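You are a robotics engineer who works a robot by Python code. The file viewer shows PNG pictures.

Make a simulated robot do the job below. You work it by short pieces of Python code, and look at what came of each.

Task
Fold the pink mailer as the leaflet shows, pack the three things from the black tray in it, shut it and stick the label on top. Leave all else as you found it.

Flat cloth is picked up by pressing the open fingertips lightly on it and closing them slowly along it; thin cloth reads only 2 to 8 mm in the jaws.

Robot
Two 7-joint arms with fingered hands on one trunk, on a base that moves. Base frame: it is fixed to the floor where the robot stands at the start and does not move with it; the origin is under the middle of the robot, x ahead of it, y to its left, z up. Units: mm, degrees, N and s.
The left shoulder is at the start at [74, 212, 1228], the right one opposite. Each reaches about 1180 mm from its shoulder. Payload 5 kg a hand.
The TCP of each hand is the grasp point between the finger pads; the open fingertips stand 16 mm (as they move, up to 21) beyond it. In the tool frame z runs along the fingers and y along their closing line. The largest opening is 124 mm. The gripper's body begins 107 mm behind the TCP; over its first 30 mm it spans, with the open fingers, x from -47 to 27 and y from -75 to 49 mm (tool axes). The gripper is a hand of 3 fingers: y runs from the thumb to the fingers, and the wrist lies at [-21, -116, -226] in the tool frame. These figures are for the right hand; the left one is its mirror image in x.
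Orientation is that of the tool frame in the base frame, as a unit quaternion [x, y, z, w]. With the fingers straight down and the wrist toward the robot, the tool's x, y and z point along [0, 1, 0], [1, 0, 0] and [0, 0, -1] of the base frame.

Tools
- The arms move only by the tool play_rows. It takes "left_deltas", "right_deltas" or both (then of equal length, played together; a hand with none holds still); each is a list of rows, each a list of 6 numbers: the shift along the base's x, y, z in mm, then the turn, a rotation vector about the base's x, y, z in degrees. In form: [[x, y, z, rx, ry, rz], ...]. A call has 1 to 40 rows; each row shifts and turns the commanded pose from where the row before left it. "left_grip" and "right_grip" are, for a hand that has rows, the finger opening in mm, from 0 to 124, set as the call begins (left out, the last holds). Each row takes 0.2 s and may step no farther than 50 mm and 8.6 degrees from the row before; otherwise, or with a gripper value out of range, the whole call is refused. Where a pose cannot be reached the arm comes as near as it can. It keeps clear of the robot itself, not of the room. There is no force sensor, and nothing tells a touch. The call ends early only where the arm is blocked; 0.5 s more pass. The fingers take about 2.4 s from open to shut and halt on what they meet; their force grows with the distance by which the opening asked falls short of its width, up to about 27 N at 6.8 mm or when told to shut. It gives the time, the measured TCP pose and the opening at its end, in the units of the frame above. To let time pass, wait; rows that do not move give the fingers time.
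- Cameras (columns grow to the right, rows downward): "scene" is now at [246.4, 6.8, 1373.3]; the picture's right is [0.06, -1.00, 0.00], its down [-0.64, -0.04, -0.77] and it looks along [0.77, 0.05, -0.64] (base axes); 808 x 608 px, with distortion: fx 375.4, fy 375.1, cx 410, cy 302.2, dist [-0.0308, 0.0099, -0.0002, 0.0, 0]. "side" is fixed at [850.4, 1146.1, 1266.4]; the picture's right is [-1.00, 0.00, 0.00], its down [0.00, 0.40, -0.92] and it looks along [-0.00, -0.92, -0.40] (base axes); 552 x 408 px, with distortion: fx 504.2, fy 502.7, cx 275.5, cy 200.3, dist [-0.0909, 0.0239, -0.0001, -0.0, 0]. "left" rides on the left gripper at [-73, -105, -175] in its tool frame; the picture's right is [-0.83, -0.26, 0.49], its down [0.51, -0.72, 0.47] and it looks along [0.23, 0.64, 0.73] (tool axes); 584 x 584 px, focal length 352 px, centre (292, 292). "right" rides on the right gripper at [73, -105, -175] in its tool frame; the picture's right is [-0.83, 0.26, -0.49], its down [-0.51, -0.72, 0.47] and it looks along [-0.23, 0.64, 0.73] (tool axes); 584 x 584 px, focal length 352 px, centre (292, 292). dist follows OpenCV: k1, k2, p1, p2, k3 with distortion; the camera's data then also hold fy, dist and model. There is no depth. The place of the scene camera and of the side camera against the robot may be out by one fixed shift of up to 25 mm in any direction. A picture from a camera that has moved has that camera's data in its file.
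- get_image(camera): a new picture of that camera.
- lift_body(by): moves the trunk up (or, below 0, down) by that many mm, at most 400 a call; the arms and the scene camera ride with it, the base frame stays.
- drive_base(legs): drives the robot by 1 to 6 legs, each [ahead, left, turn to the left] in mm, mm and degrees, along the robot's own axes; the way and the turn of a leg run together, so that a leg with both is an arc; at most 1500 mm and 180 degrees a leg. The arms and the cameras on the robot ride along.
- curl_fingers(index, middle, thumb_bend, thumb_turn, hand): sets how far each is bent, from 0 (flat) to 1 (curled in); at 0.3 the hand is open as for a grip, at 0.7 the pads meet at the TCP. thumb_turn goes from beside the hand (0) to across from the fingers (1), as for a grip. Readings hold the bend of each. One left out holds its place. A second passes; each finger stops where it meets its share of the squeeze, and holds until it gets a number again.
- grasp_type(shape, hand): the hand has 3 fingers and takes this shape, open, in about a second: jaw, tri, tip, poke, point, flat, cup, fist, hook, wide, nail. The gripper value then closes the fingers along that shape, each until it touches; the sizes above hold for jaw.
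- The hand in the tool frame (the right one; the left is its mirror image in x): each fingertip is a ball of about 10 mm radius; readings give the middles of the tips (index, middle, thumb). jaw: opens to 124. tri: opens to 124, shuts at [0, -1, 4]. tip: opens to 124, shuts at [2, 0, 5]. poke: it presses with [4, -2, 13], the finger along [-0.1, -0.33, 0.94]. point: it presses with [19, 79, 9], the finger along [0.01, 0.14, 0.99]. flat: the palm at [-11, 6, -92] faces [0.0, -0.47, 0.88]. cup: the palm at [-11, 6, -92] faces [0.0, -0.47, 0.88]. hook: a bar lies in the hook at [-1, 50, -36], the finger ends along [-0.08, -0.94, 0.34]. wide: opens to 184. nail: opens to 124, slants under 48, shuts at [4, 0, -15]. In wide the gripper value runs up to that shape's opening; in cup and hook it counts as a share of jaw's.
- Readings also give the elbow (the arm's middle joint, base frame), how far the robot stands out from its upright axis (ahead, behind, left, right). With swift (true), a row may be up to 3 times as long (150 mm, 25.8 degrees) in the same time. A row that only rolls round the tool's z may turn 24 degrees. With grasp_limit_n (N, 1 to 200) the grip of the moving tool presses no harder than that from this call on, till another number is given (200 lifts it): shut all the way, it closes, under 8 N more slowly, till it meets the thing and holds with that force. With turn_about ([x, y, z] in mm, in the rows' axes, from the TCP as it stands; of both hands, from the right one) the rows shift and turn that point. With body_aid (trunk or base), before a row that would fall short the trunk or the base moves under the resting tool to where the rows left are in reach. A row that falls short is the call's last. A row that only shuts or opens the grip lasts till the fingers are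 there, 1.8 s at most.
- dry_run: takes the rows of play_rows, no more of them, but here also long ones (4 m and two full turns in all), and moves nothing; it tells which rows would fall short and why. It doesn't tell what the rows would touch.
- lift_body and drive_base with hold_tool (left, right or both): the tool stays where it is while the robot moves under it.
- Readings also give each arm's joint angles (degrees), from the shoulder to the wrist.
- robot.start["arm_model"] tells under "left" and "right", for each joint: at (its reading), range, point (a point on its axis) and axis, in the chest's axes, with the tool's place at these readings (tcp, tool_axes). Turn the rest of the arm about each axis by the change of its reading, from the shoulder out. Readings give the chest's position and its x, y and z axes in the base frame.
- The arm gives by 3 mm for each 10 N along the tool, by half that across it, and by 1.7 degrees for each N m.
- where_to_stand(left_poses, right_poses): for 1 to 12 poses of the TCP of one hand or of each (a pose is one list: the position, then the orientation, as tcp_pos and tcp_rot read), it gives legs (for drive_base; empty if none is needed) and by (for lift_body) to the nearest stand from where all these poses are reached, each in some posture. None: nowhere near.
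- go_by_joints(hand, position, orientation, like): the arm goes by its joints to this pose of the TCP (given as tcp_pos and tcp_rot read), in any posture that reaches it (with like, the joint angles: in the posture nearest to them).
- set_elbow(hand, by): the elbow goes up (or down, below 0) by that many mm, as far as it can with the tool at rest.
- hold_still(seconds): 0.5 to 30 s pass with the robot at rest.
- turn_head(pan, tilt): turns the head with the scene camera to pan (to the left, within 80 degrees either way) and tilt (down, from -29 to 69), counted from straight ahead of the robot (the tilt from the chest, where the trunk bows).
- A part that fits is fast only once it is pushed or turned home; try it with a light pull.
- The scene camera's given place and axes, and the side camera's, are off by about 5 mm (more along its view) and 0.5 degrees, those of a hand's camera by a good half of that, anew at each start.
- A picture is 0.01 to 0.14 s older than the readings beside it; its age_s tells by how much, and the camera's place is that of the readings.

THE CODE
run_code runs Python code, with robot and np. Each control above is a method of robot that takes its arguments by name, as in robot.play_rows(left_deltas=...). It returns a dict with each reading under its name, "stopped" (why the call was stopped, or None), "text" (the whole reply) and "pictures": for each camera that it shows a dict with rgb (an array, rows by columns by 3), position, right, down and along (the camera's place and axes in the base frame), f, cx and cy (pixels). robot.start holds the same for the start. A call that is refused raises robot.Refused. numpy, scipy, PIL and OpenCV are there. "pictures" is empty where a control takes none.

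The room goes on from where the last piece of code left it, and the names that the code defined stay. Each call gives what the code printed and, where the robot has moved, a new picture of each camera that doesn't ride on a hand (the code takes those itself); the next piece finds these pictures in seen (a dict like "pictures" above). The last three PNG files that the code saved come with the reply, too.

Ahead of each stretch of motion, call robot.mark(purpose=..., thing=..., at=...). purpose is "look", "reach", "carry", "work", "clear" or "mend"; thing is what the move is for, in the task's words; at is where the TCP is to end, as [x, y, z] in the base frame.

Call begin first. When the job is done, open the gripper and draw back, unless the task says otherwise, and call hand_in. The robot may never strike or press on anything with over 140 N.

Request:
begin()

```text
The code runs in /workdir/runs/start0.
time_s: 0.0
left_tcp_pos: [534.6, 273.0, 961.0]
left_tcp_rot: [0.707, 0.707, 0.0, 0.0]
left_grip_width: 123.6
left_shape: jaw
left_bend: [0.3, 0.3, 0.3, 0.97]
left_fingertips: [[-9.0, 70.7, 4.1], [16.1, 71.3, 5.3], [-0.1, -71.2, 1.6]]
left_joint angles: [41.2, 41.9, -3.1, 143.6, 37.9, -106.8, 35.8]
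left_elbow: [192.9, 528.0, 889.6]
right_tcp_pos: [664.2, -198.2, 1027.7]
right_tcp_rot: [0.707, 0.707, 0.001, 0.001]
right_grip_width: 123.7
right_shape: jaw
right_bend: [0.3, 0.3, 0.3, 0.97]
right_fingertips: [[8.8, 71.0, 3.5], [-17.0, 72.0, 5.5], [-0.1, -72.0, 2.5]]
right_joint angles: [82.9, 51.3, -44.4, 127.1, -131.4, 96.8, -124.3]
right_elbow: [347.5, -566.2, 1064.6]
trunk travel left (down, up): [-423.0, 140.0]
robot x, y, heading: [1.6, 0.5, 0.1]
stands out: [760.0, 262.0, 623.0, 661.0]
chest position: [55.6, 0.2, 1238.5]
chest axes: [[0.8827, 0.0, -0.47], [0.0, 1.0, 0.0], [0.47, 0.0, 0.8827]]
head pan, tilt: [3.6, 39.6]
at 0 s; pictures: scene, side
```

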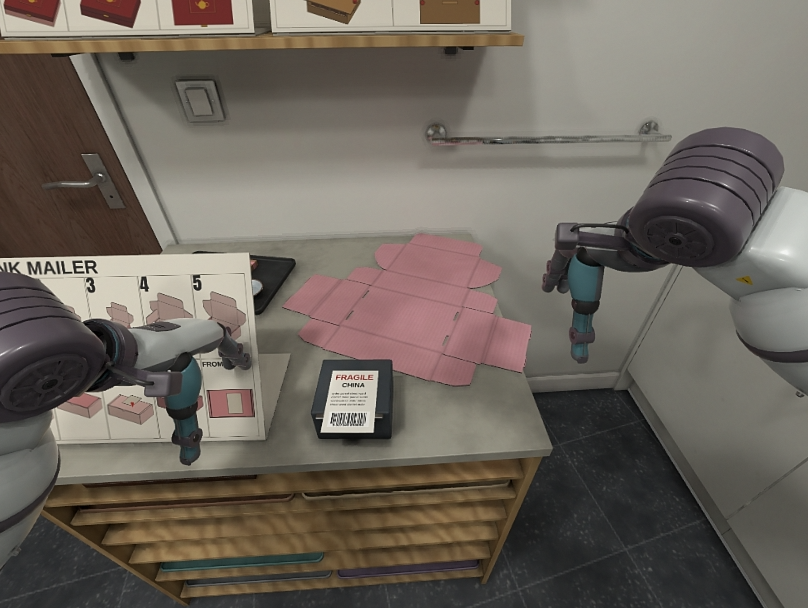

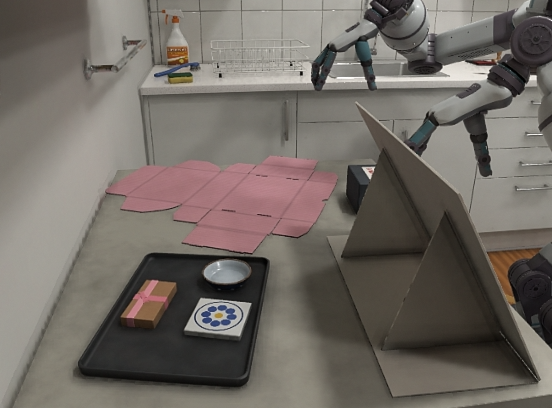

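```python
from PIL import Image
import numpy as np, cv2, json
print(robot.start.keys())
print(robot.start['arm_model'])
def save(p,name,scale=1,crop=None):
    im=Image.fromarray(p['rgb'] if isinstance(p,dict) else p)
    if crop: im=im.crop(crop)
    if scale!=1: im=im.resize((int(im.width*scale),int(im.height*scale)),Image.LANCZOS)
    im.save(name)
L=robot.get_image(camera='left'); R=robot.get_image(camera='right')
print(L.keys())
l=L['pictures']['left']; r=R['pictures']['right']
print({k:v for k,v in l.items() if k!='rgb'})
s0=robot.start['pictures']['scene']; d0=robot.start['pictures']['side']
print({k:v for k,v in s0.items() if k!='rgb'})
save(l,'l.png',1.5); save(r,'r.png',1.5); save(s0,'s.png',3,(0,220,560,480))
```

```text
dict_keys(['stopped', 'text', 'time_s', 'left_tcp_pos', 'left_tcp_rot', 'left_grip_width', 'left_shape', 'left_bend', 'left_fingertips', 'left_joint angles', 'left_elbow', 'right_tcp_pos', 'right_tcp_rot', 'right_grip_width', 'right_shape', 'right_bend', 'right_fingertips', 'right_joint angles', 'right_elbow', 'trunk travel left (down, up)', 'robot x, y, heading', 'stands out', 'chest position', 'chest axes', 'head pan, tilt', 'pictures', 'arm_model'])
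{'left': {'at': [41.16, 41.85, -3.07, 143.56, 37.86, -106.79, 35.84], 'range': [[-66.0, 170.0], [-23.0, 147.0], [-147.0, 147.0], [2.0, 144.0], [-164.0, 164.0], [-115.0, 115.0], [-172.0, 172.0]], 'point': [[20.0, 127.9, 0.0], [20.0, 211.7, 0.0], [90.3, 307.5, -80.5], [282.4, 529.5, -245.7], [324.6, 463.4, -122.8], [344.4, 295.1, 125.1], [394.3, 295.1, 101.9]], 'axis': [[0.0, -1.0, 0.0], [0.7529, 0.0, 0.6581], [-0.4902, -0.6672, 0.5608], [0.3981, -0.7438, -0.5369], [-0.0662, 0.5604, -0.8255], [-0.2473, -0.8108, -0.5306], [-0.9063, -0.0001, 0.4225]], 'slides': [False, False, False, False, False, False, False], 'tcp': [552.6, 273.7, -19.6], 'tool_axes': [[-0.0002, 1.0, -0.0002], [0.8829, 0.0002, 0.4695], [0.4695, -0.0001, -0.8829]]}, 'right': {'at': [82.91, 51.3, -44.41, 127.14, -131.4, 96.84, -124.33], 'range': [[-66.0, 170.0], [-23.0, 147.0], [-147.0, 147.0], [2.0, 144.0], [-164.0, 164.0], [-115.0, 115.0], [-172.0, 172.0]], 'point': [[20.0, -128.0, 0.0], [20.0, -211.7, 0.0], [109.0, -323.7, -11.1], [339.5, -569.4, -13.9], [388.9, -466.4, 76.6], [427.3, -220.1, 244.2], [477.2, -220.1, 221.0]], 'axis': [[0.0, -1.0, 0.0], [-0.1234, 0.0, -0.9924], [0.6205, -0.7804, -0.0772], [-0.4668, -0.4467, 0.7633], [0.1277, 0.82, 0.558], [-0.3477, 0.5639, -0.7491], [0.907, -0.0001, -0.4211]], 'slides': [False, False, False, False, False, False, False], 'tcp': [635.6, -198.8, 99.8], 'tool_axes': [[0.0, 1.0, -0.0001], [0.8821, 0.0, 0.471], [0.471, -0.0001, -0.8821]]}}
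dict_keys(['stopped', 'text', 'taken', 'pictures'])
{'position': array([ 428.3,  201.1, 1136.9]), 'right': array([-0.2608, -0.8309, -0.4914]), 'down': array([-0.7233,  0.5053, -0.4705]), 'along': array([ 0.6393,  0.2327, -0.7329]), 'f': 351.9, 'cx': 292.0, 'cy': 292.0, 'age_s': 0.028}
{'position': array([ 246.4,    6.8, 1373.3]), 'right': array([ 0.0634, -0.998 ,  0.    ]), 'down': array([-0.6363, -0.0404, -0.7704]), 'along': array([ 0.7689,  0.0488, -0.6375]), 'f': 375.4, 'cx': 410.0, 'cy': 302.2, 'fy': 375.1, 'dist': array([-0.0308,  0.0099, -0.0002,  0.    ,  0.    ]), 'model': 'radial', 'age_s': 0.027}
at 0 s; pictures: l.png, r.png, s.png
```

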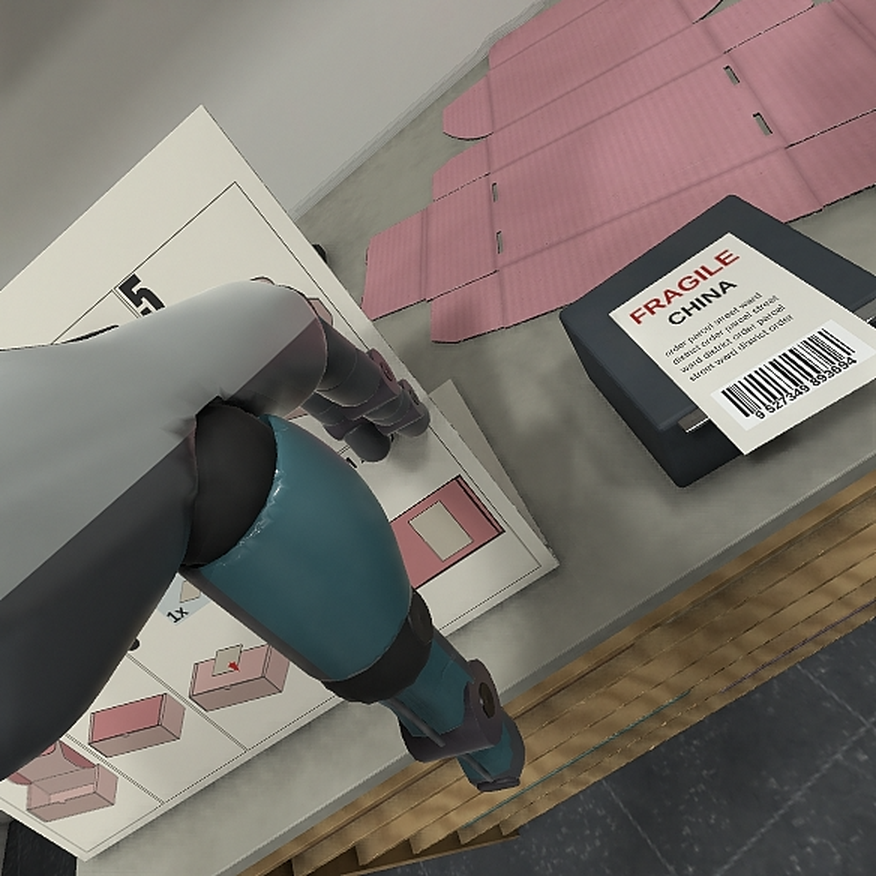

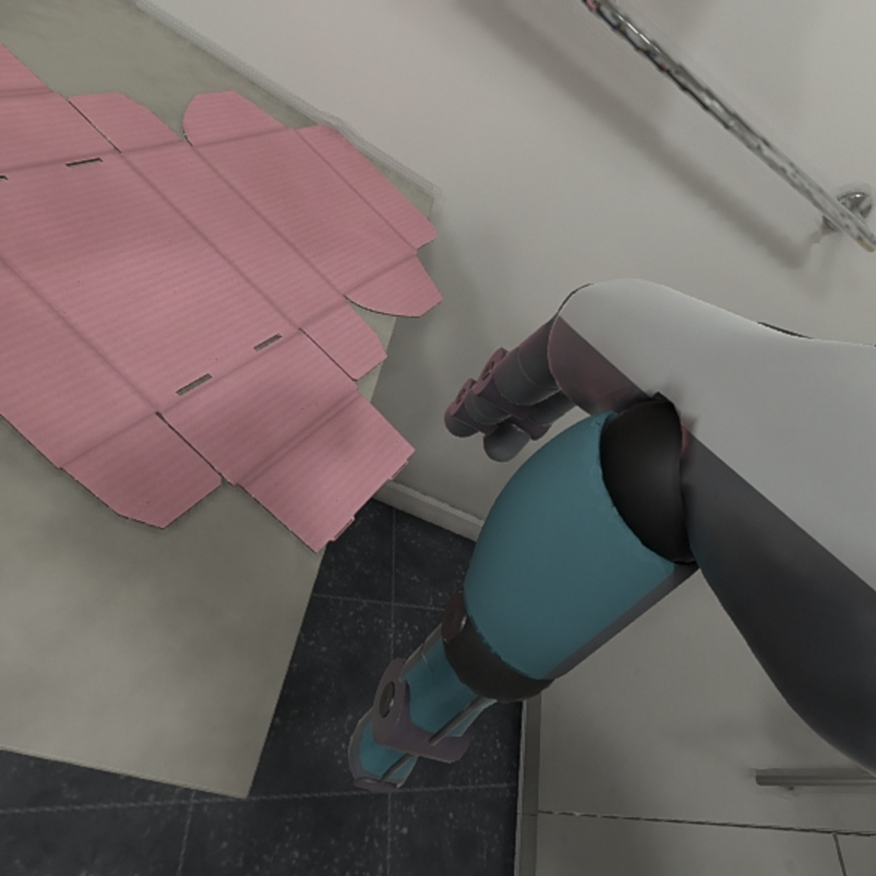

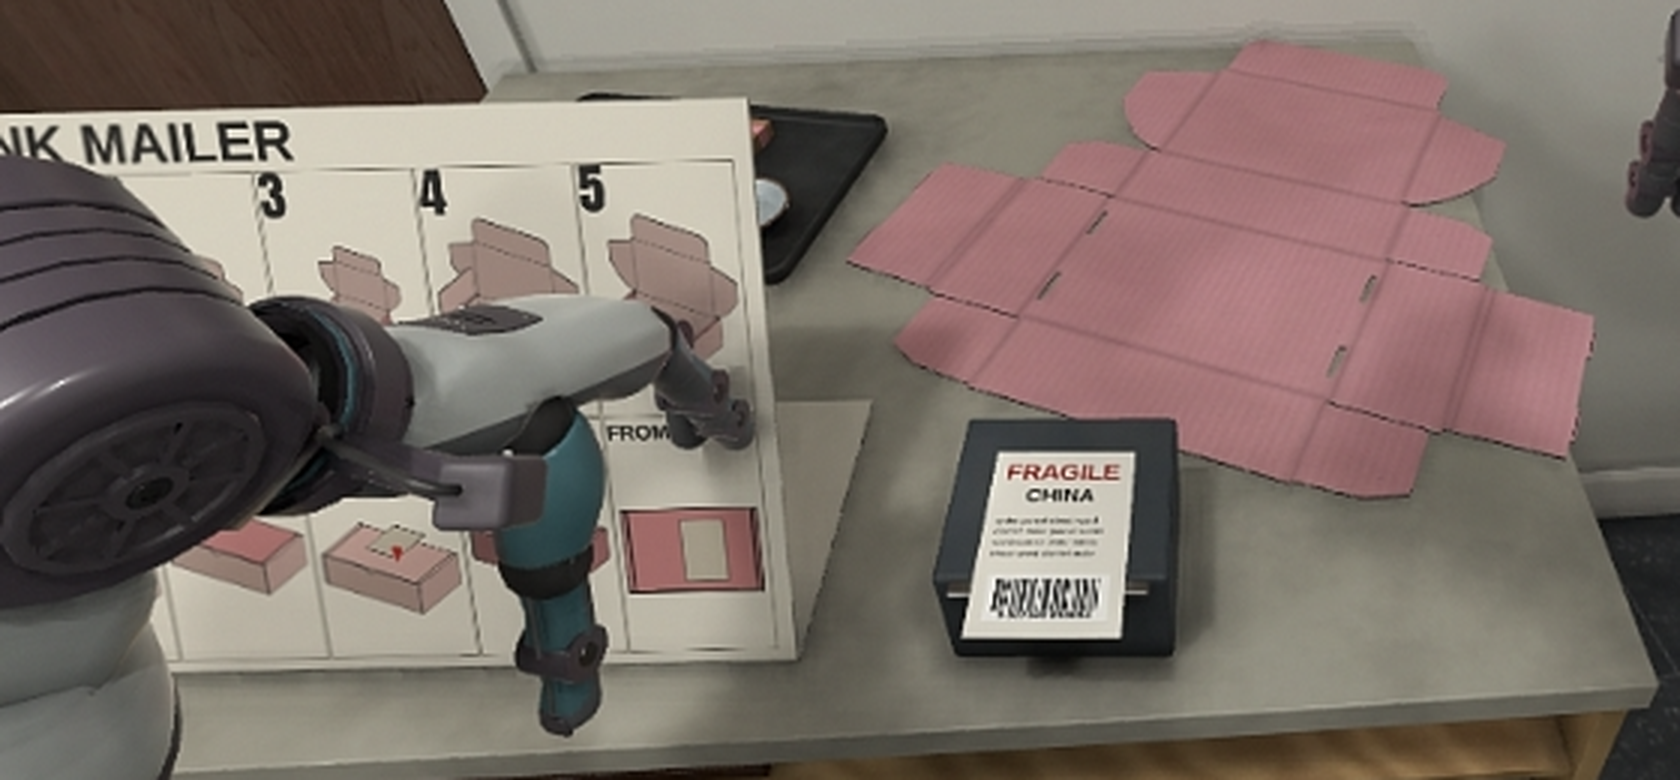

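```python
from scipy.spatial.transform import Rotation as Rot
def ray(p,uv):
    uv=np.array(uv,float).reshape(1,1,2)
    K=np.array([[p['f'],0,p['cx']],[0,p.get('fy',p['f']),p['cy']],[0,0,1]])
    d=p.get('dist',None)
    if d is None: d=np.zeros(5)
    n=cv2.undistortPoints(uv,K,np.array(d,float)).ravel()
    v=n[0]*np.array(p['right'])+n[1]*np.array(p['down'])+np.array(p['along'])
    return np.array(p['position'],float),v/np.linalg.norm(v)
def proj(p,X):
    X=np.atleast_2d(np.array(X,float))-p['position']
    c=np.stack([X@p['right'],X@p['down'],X@p['along']],1)
    K=np.array([[p['f'],0,p['cx']],[0,p.get('fy',p['f']),p['cy']],[0,0,1]])
    d=p.get('dist',None)
    if d is None: d=np.zeros(5)
    uv,_=cv2.projectPoints(c,np.zeros(3),np.zeros(3),K,np.array(d,float))
    return uv.reshape(-1,2)
def onz(p,uv,z):
    o,v=ray(p,uv); return o+v*(z-o[2])/v[2]
def tri(*obs):
    A=np.zeros((3,3));b=np.zeros(3);rs=[]
    for p,uv in obs:
        o,v=ray(p,uv);M=np.eye(3)-np.outer(v,v);A+=M;b+=M@o;rs.append((o,M))
    X=np.linalg.solve(A,b)
    return X.round(1),[round(float(np.linalg.norm(M@(X-o))),1) for o,M in rs]
np.set_printoptions(suppress=True,precision=1,linewidth=160)
l0,r0=l,r
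S=lambda x,y:(x/3-0.33,220+y/3-0.33)
H=lambda x,y:(x/1.5-0.17,y/1.5-0.17)
print('slot RN',tri((s0,S(1336,361)),(l,H(762,123)),(r,H(194,384))))
print('slot RF',tri((s0,S(1369,289)),(l,H(731,74)),(r,H(267,342))))
print('slot LF',tri((s0,S(1098,222)),(l,H(494,192)),(r,H(84,162))))
print('slot LN',tri((s0,S(1049,286)),(l,H(499,241)),(d0,(264,215))))
print('table corner',tri((s0,S(1655,685)),(r,H(248,797))))
print('label',tri((s0,S(963,637)),(l,H(744,454))),tri((s0,S(997,452)),(l,H(609,311))),tri((s0,S(1134,452)),(l,H(730,233))))
print('leaflet',tri((s0,S(747,99)),(l,H(202,105)),(d0,(356,102))),tri((s0,S(797,658)),(l,H(558,567))))
save(d0,'d.png',3)
```

```text
slot RN (array([804.3, -36.3, 821.3]), [8.6, 4.5, 4.6])
slot RF (array([879.8, -60.5, 822.8]), [8.4, 4.3, 4.6])
slot LF (array([949.4, 153.1, 821.4]), [8.9, 4.8, 4.4])
slot LN (array([873.4, 179.5, 816.9]), [7.3, 9.1, 2.7])
table corner (array([ 579.5, -210.9,  796.2]), [5.1, 5.1])
label (array([530. , 149.2, 900.4]), [5.0, 5.0]) (array([630.4, 155.8, 914.2]), [4.9, 4.9]) (array([639.2,  84. , 907.9]), [4.0, 4.0])
leaflet (array([ 707. ,  271.5, 1080.2]), [6.1, 8.3, 4.4]) (array([555.9, 257.5, 823.2]), [4.5, 4.5])
at 0 s; pictures: d.png
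```

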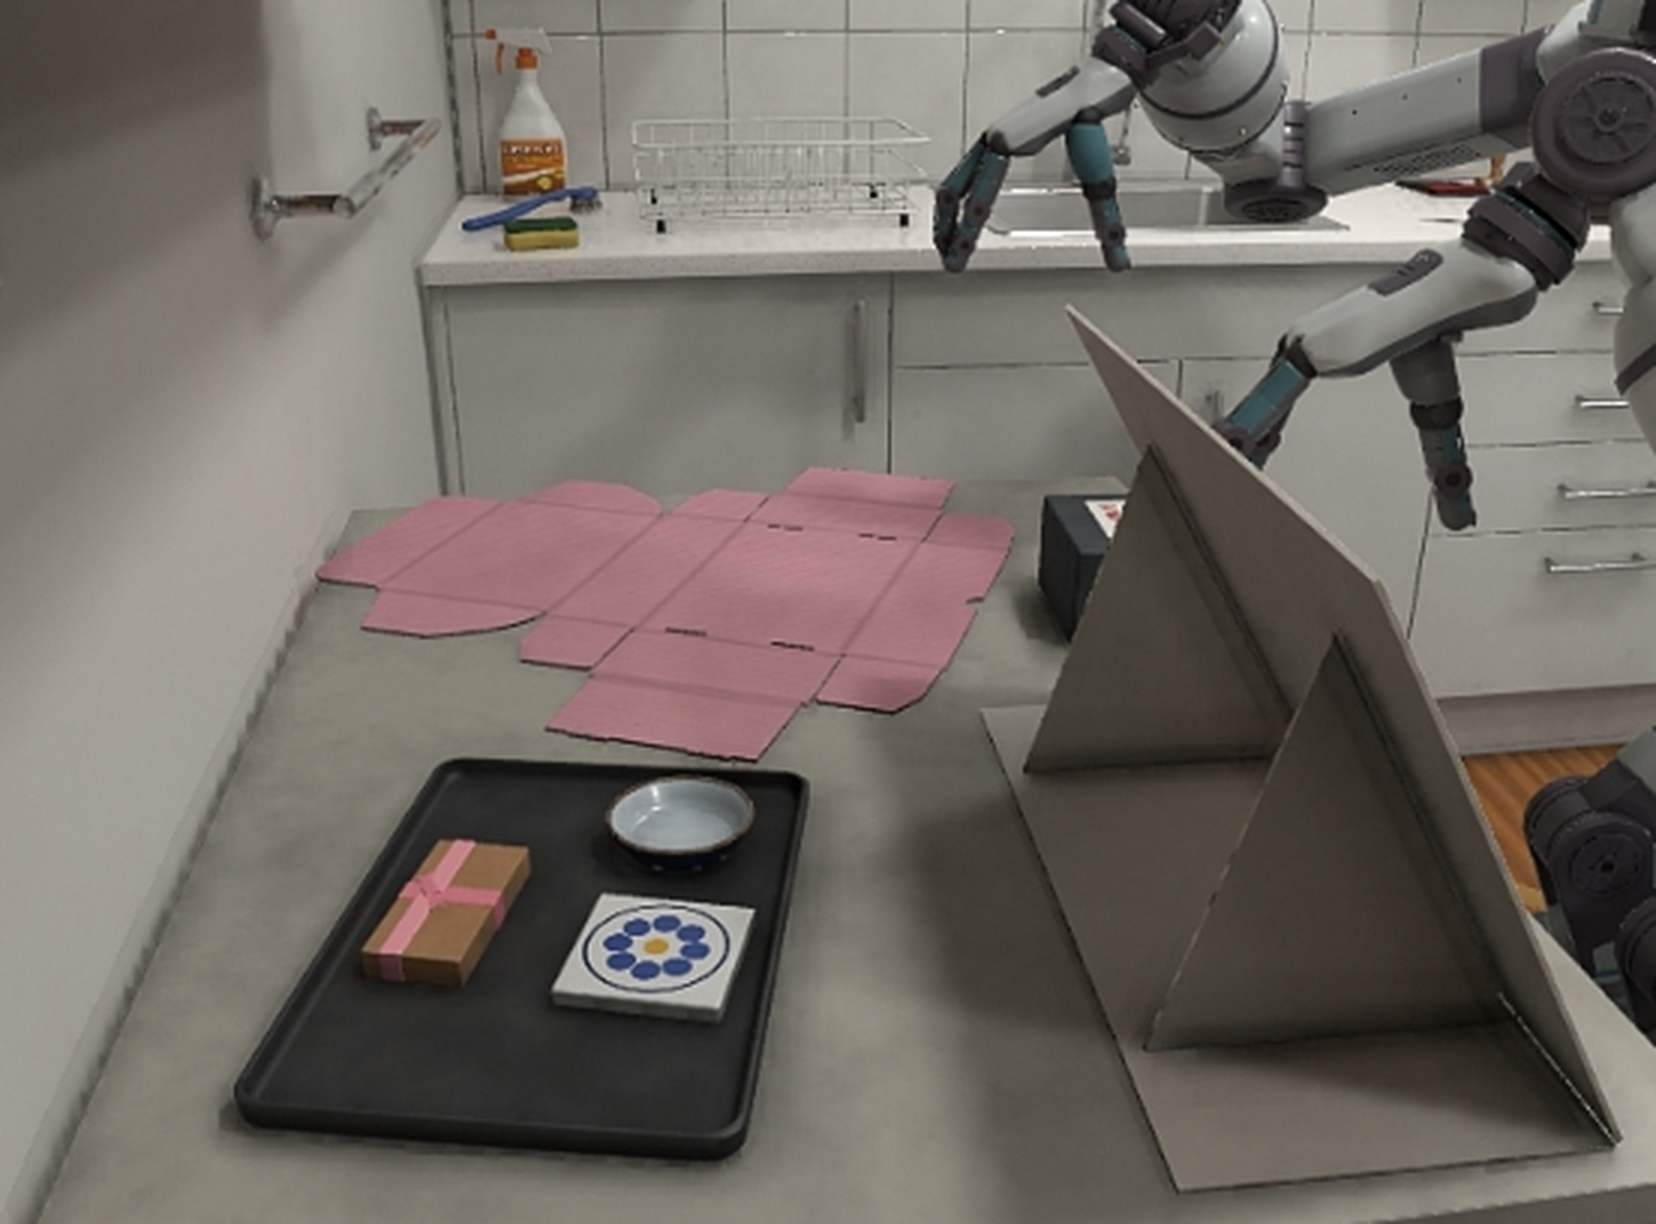

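```python
pts={'RN':dict(s=S(1336,361),l=H(762,123),r=H(194,384),d=(877/3-.33,537/3-.33)),
'RF':dict(s=S(1369,289),l=H(731,74),r=H(267,342),d=(785/3-.33,527/3-.33)),
'LF':dict(s=S(1098,222),l=H(494,192),r=H(84,162),d=(686/3-.33,632/3-.33)),
'LN':dict(s=S(1049,286),l=H(499,241),d=(792/3-.33,646/3-.33))}
for k,v in pts.items():
    if 'r' in v: print(k,tri((l0,v['l']),(r0,v['r'])), tri((s0,v['s']),(d0,v['d'])))
def topdown(p,z,x0,x1,y0,y1,res=2.0):
    xs=np.arange(x1,x0,-1/res); ys=np.arange(y1,y0,-1/res)
    X,Y=np.meshgrid(xs,ys,indexing='ij')
    P=np.stack([X.ravel(),Y.ravel(),np.full(X.size,z)],1)
    uv=fproj(p,P).reshape(len(xs),len(ys),2).astype(np.float32)
    return cv2.remap(p['rgb'],uv[...,0],uv[...,1],cv2.INTER_CUBIC)
def fproj(p,X):
    X=np.atleast_2d(np.array(X,float))-p['position']
    z=X@p['along']; bad=z<1
    z=np.where(bad,1,z)
    a=X@p['right']/z; b=X@p['down']/z
    d=p.get('dist',None)
    if d is not None:
        r2=a*a+b*b; k=1+d[0]*r2+d[1]*r2*r2
        a,b=a*k+2*d[2]*a*b+d[3]*(r2+2*a*a), b*k+d[2]*(r2+2*b*b)+2*d[3]*a*b
    uv=np.stack([a*p['f']+p['cx'],b*p.get('fy',p['f'])+p['cy']],1)
    uv[bad]=-1000
    return uv
save(l0,'l.png',4,(260,0,584,260)); save(r0,'r.png',4,(0,30,320,390)); save(s0,'s.png',5,(270,220,545,400))
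```

```text
RN (array([806.9, -39.5, 823.7]), [0.2, 0.2]) (array([806.3, -32. , 813.5]), [2.7, 2.7])
RF (array([883.1, -63.3, 824.7]), [0.6, 0.6]) (array([883.9, -57.2, 813. ]), [2.5, 2.5])
LF (array([952.7, 150.7, 824. ]), [0.6, 0.6]) (array([950. , 158. , 813.5]), [2.0, 2.0])
at 0 s; pictures: l.png, r.png, s.png
```

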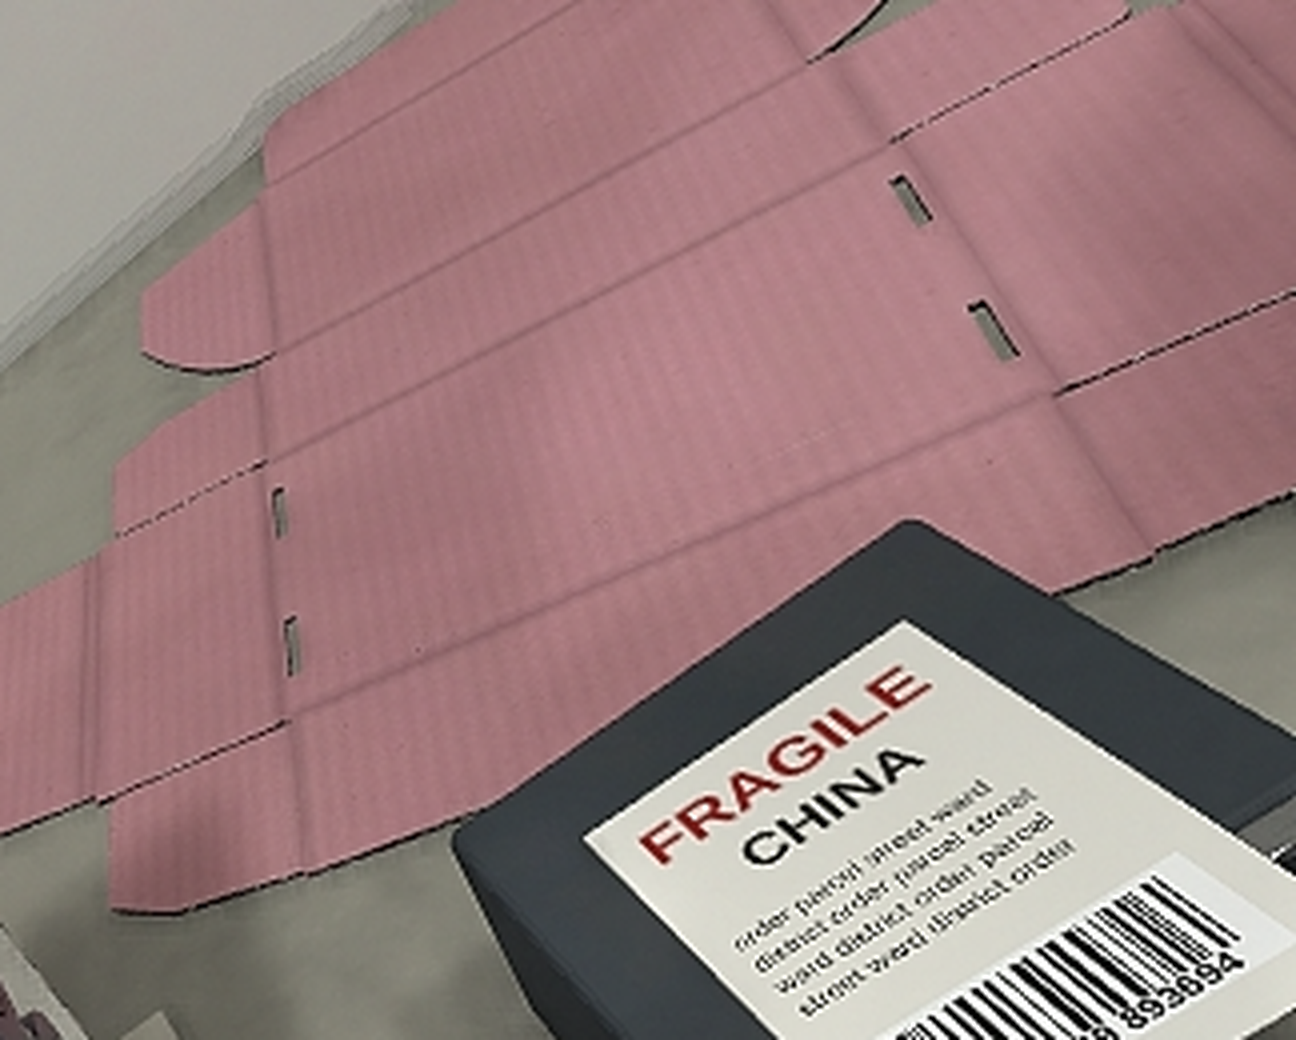

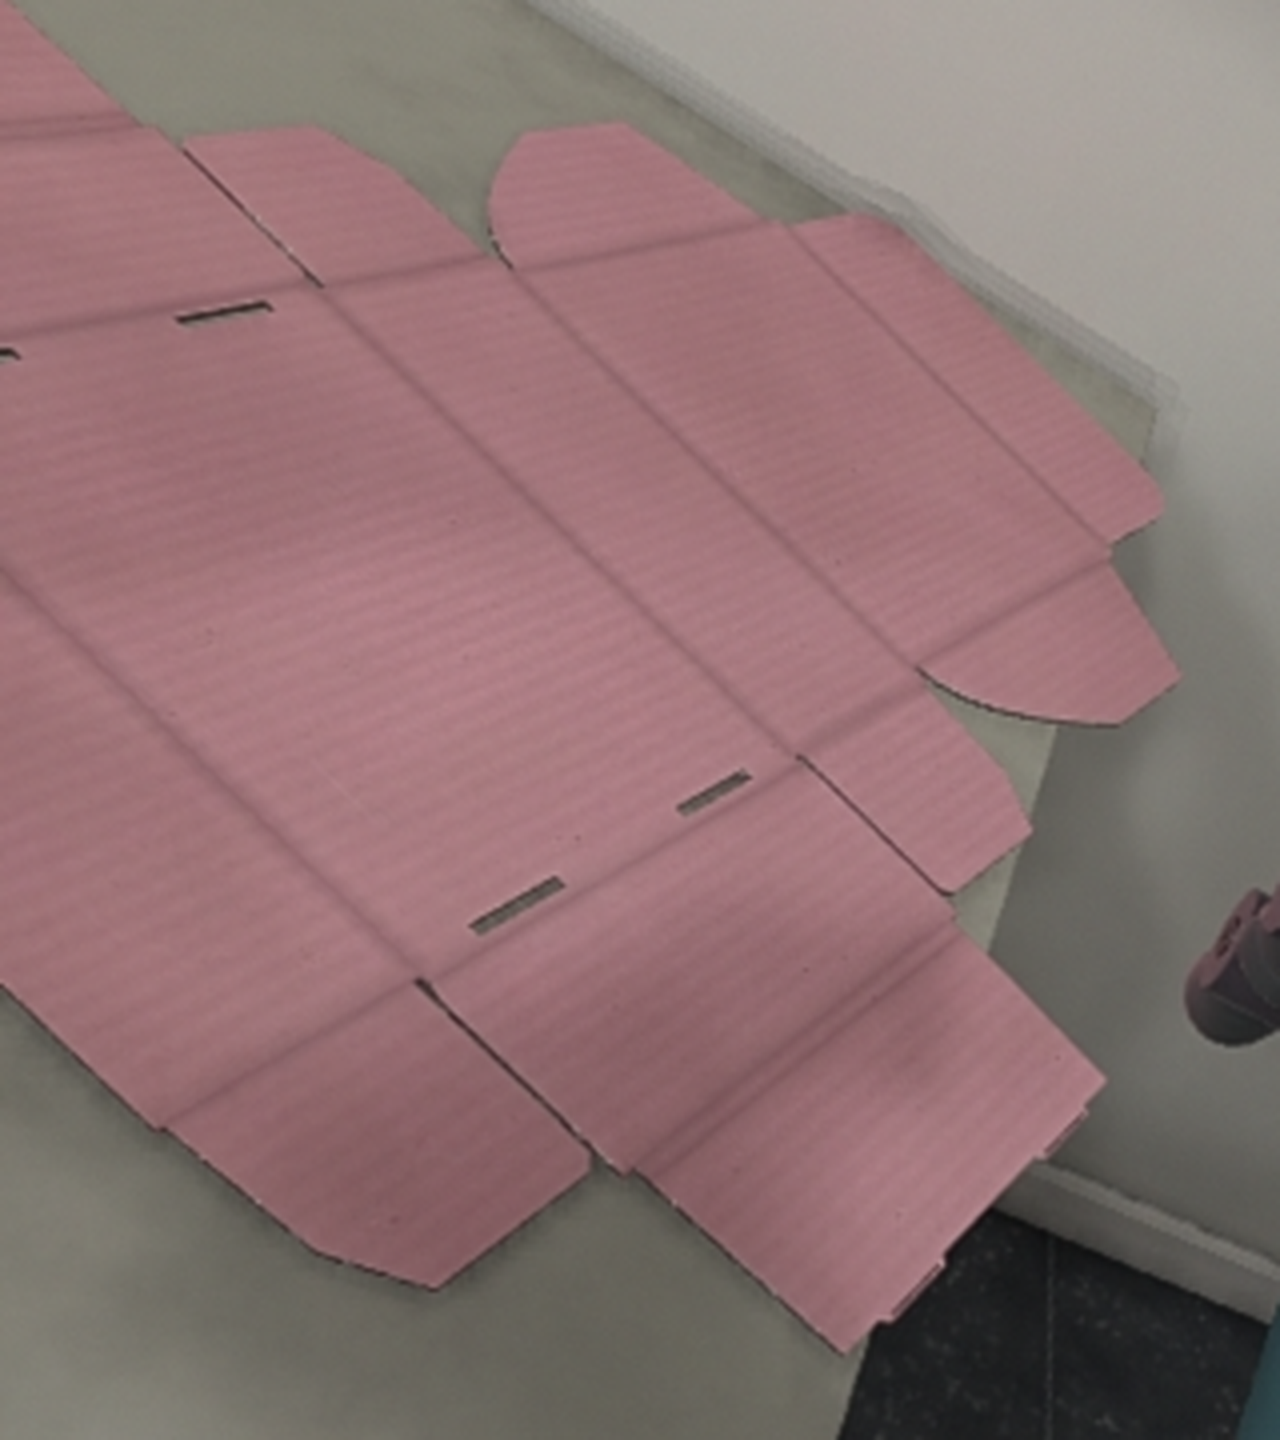

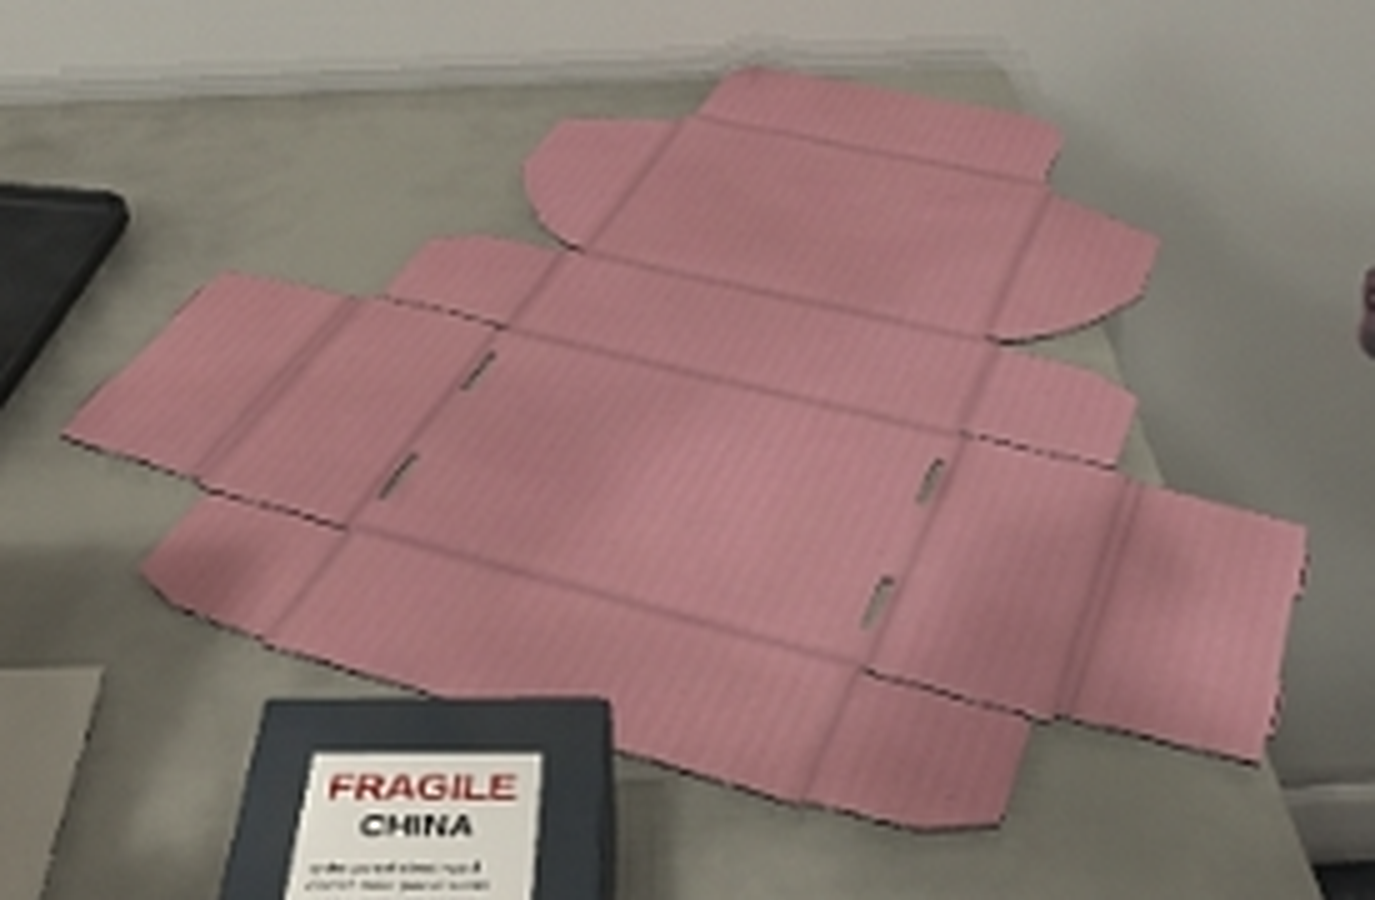

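```python
from scipy.optimize import least_squares
def Z(sc,ox,oy): return lambda x,y:(ox+(x+.5)/sc-.5,oy+(y+.5)/sc-.5)
fl,fr,fs,fd=Z(4,260,0),Z(4,0,30),Z(5,270,220),Z(3,0,0)
O={'l':{k:fl(*v) for k,v in dict(FR=(1053,395),BR=(890,143),FL=(288,721),BL=(267,461),RN=(994,330),RF=(911,200),LF=(279,513),LN=(292,646),hL=(275,353),hR=(808,63),fwR=(1155,555),fwL=(303,874),feL=(112,911),wL1=(142,350),wL2=(143,292),lfL=(268,188)).items()},
'r':{k:fr(*v) for k,v in dict(FR=(419,980),BR=(798,758),BL=(323,287),RN=(517,905),RF=(713,792),LF=(224,313),hL=(513,267),hR=(917,668),fwR=(160,1130),feR=(437,1288),feRc=(318,1250),iRn=(845,1353),iRf=(1106,1080),beR=(1032,830),wR1=(1120,723),wR2=(1181,677),lfR=(1110,550),lfL=(790,226),wL1=(525,132),wL2=(628,123),sRn=(625,1175),beL=(315,127)).items()},
's':{k:fs(*v) for k,v in dict(FR=(862,668),BR=(962,433),FL=(347,527),BL=(505,327),RN=(878,603),RF=(930,481),LF=(478,371),LN=(398,476),hL=(583,249),hR=(990,339),fwR=(803,805),fwL=(262,643),feR=(1000,825),feRc=(925,829),iRn=(1259,765),iRf=(1307,527),iLn=(62,436),iLf=(228,271),feL=(140,570),beR=(1137,400),wR1=(1143,295),wR2=(1160,240),lfR=(1048,187),lfL=(697,118),wL1=(525,165),wL2=(562,121),sRn=(1050,722),beL=(432,240)).items()},
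'd':{k:fd(*v) for k,v in dict(RN=(877,537),RF=(785,527),LF=(686,632),LN=(792,646),FL=(843,655),BL=(633,629),iLn=(759,760),iLf=(546,729),iRn=(955,480),iRf=(808,467),feL=(893,712),wL1=(432,637),wL2=(362,628),hL=(545,612),hR=(662,513),lfL=(380,589),fwL=(946,668),beL=(520,659)).items()}}
O['s'].update(lab1=S(963,637),lab2=S(997,452),lab3=S(1134,452),lfTR=S(747,99),lfBR=S(797,658),tc=S(1640,683))
O['l'].update(lab1=H(744,454),lab2=H(609,311),lab3=H(730,233),lfTR=H(202,105),lfBR=H(558,567))
O['d'].update(lfTR=fd(1068,305))
O['r'].update(tc=H(248,797))
del O['r']['tc'],O['s']['tc']
cams0={'l':l0,'r':r0,'s':s0,'d':d0}
def corr(p,dt,dr):
    # dt in base frame, dr in camera frame (deg)
    q=dict(p); Rm=np.stack([p['right'],p['down'],p['along']],1)@Rot.from_rotvec(np.radians(dr)).as_matrix()
    q['position']=p['position']+dt; q['right'],q['down'],q['along']=Rm.T
    return q
names=sorted({k for c in O for k in O[c]})
X0=np.array([tri(*[(cams0[c],O[c][k]) for c in O if k in O[c]])[0] for k in names])
def unpack(x):
    sh=x[:3]; cs={}
    for i,c in enumerate('lrsd'):
        v=x[3+6*i:9+6*i]; cs[c]=corr(cams0[c],v[:3]+(sh if c in 'sd' else 0),v[3:])
    return cs,x[27:].reshape(-1,3)
def res(x):
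    cs,X=unpack(x); o=[x[:3]/15]
    for i,c in enumerate('lrsd'):
        v=x[3+6*i:9+6*i]; o+= [v[:3]/(2 if c in 'lr' else 4),v[3:]/(0.2 if c in 'lr' else .35)]
        ks=list(O[c]); o.append((fproj(cs[c],X[[names.index(k) for k in ks]])-np.array([O[c][k] for k in ks])).ravel()/0.5)
    return np.concatenate(o)
sol=least_squares(res,np.r_[np.zeros(27),X0.ravel()],loss='soft_l1')
cs,X=unpack(sol.x); np.set_printoptions(precision=2)
print(sol.x[:3]); print(sol.x[3:27].reshape(4,6)); print(sol.cost)
P=dict(zip(names,X))
ex=(P['BL']+P['BR']-P['FL']-P['FR']); ey=(P['FL']+P['BL']-P['FR']-P['BR'])
print(np.degrees(np.arctan2(ex[1],ex[0])),np.degrees(np.arctan2(-ey[0],ey[1])))
C=(P['BL']+P['BR']+P['FL']+P['FR'])/4; th=np.arctan2(-ey[0],ey[1]); print(C)
Rb=Rot.from_euler('z',th).as_matrix()
np.set_printoptions(precision=1)
for k in names: print(k,P[k],Rb.T@(P[k]-C))
```

```text
[ 0.78 -8.18  8.79]
[[ 0.18  0.66 -0.4  -0.05  0.23 -0.05]
 [-0.19 -0.51  0.26 -0.05 -0.05 -0.1 ]
 [ 1.07 -0.48 -1.66  0.25  0.    0.1 ]
 [-1.01 -0.04  2.42 -0.15  0.08  0.44]]
17.132681295274523
-17.56698745389311 -17.435758177809294
[878.25  54.94 823.1 ]
BL [988.7 141.7 823. ] [ 79.3 115.8  -0.1]
BR [917.5 -79.2 823.1] [  77.7 -116.2    0. ]
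FL [837.5 190.  824.2] [-79.3 116.6   1.1]
FR [769.3 -32.7 822.1] [ -77.7 -116.3   -1. ]
LF [950.1 149.9 823.9] [ 40.1 112.1   0.8]
LN [873.  174.5 823.8] [-40.8 112.5   0.7]
RF [882.7 -63.9 823.8] [  39.8 -112.1    0.7]
RN [805.6 -39.9 823.3] [ -40.9 -112.2    0.2]
beL [1061.3  193.   823.5] [133.3 186.5   0.4]
beR [ 952.1 -163.8  820.8] [ 136.  -186.6   -2.3]
feL [806.4 273.7 822.8] [-134.1  187.2   -0.3]
feR [696.  -84.2 819.5] [-132.2 -187.4   -3.6]
feRc [690.8 -56.3 821.4] [-145.5 -162.3   -1.7]
fwL [767.8 211.3 823.9] [-152.3  116.1    0.8]
fwR [699.8 -10.6 821.4] [-150.6 -116.    -1.7]
hL [1057.3  111.7  823.9] [153.8 107.8   0.8]
hR [991.2 -94.8 823.6] [ 152.6 -109.     0.5]
iLf [1027.4  293.3  822.8] [ 70.9 272.1  -0.3]
iLn [890.7 335.8 823.5] [-72.2 271.7   0.4]
iRf [ 864.3 -227.4  822.4] [  71.3 -273.6   -0.7]
iRn [ 729.1 -185.1  822.6] [ -70.4 -273.7   -0.5]
lab1 [537.5 146.  893.9] [-352.4  -15.3   70.8]
lab2 [647.8 153.1 901.1] [-249.3   24.6   78. ]
lab3 [653.4  77.9 897.7] [-221.3  -45.5   74.6]
lfBR [560.3 255.3 821.8] [-363.4   95.9   -1.3]
lfL [1196.6   61.3  823.3] [301.8 101.5   0.2]
lfR [1128.7 -135.6  826.1] [ 296.1 -106.8    3. ]
lfTR [ 707.2  267.  1086. ] [-226.7  151.1  262.9]
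sRn [ 748.2 -107.5  818.7] [ -75.5 -193.9   -4.4]
wL1 [1134.3  153.6  825.1] [214.7 170.8   2. ]
wL2 [1188.9  137.1  823.5] [271.8 171.5   0.4]
wR1 [1025.1 -174.5  829.4] [ 208.8 -174.9    6.3]
wR2 [1077.  -189.7  828.1] [ 262.9 -173.8    5. ]
at 0 s; pictures: none, as the robot has not moved
```

```python
CAL={}
for i,c in enumerate('lrsd'):
    v=sol.x[3+6*i:9+6*i]; CAL[c]=(v[:3]+(sol.x[:3] if c in 'sd' else 0),v[3:])
def fix(p,c): return corr(p,*CAL[c])
def topbox(p,z,C,th,u0,u1,v0,v1,res=2.0,grid=50):
    us=np.arange(u1,u0,-1/res); vs=np.arange(v1,v0,-1/res)
    U,V=np.meshgrid(us,vs,indexing='ij'); c,s=np.cos(th),np.sin(th)
    Pw=np.stack([C[0]+c*U.ravel()-s*V.ravel(),C[1]+s*U.ravel()+c*V.ravel(),np.full(U.size,z)],1)
    uv=fproj(p,Pw).reshape(len(us),len(vs),2).astype(np.float32)
    im=cv2.remap(p['rgb'],uv[...,0],uv[...,1],cv2.INTER_CUBIC).copy()
    if grid:
        for u in np.arange(np.ceil(u0/grid)*grid,u1,grid):
            y=int(round((u1-u)*res)); cv2.putText(im,str(int(u)),(2,y-2),0,0.45,(255,255,0),1)
            for v in np.arange(np.ceil(v0/grid)*grid,v1,grid):
                x=int(round((v1-v)*res)); cv2.drawMarker(im,(x,y),(0,255,255),cv2.MARKER_CROSS,7,1)
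        for v in np.arange(np.ceil(v0/grid)*grid,v1,grid):
            x=int(round((v1-v)*res)); cv2.putText(im,str(int(v)),(x+2,12),0,0.45,(255,255,0),1)
    return im
save(topbox(cs['r'],823,C,th,-180,400,-300,300,2.4),'a.png')
save(topbox(cs['d'],823,[0,0],0,480,1350,-280,850,1.3,100),'b.png')
save(topbox(cs['s'],823,[0,0],0,480,1350,-280,850,1.3,100),'c.png')
```

```text
at 0 s; pictures: a.png, b.png, c.png
```

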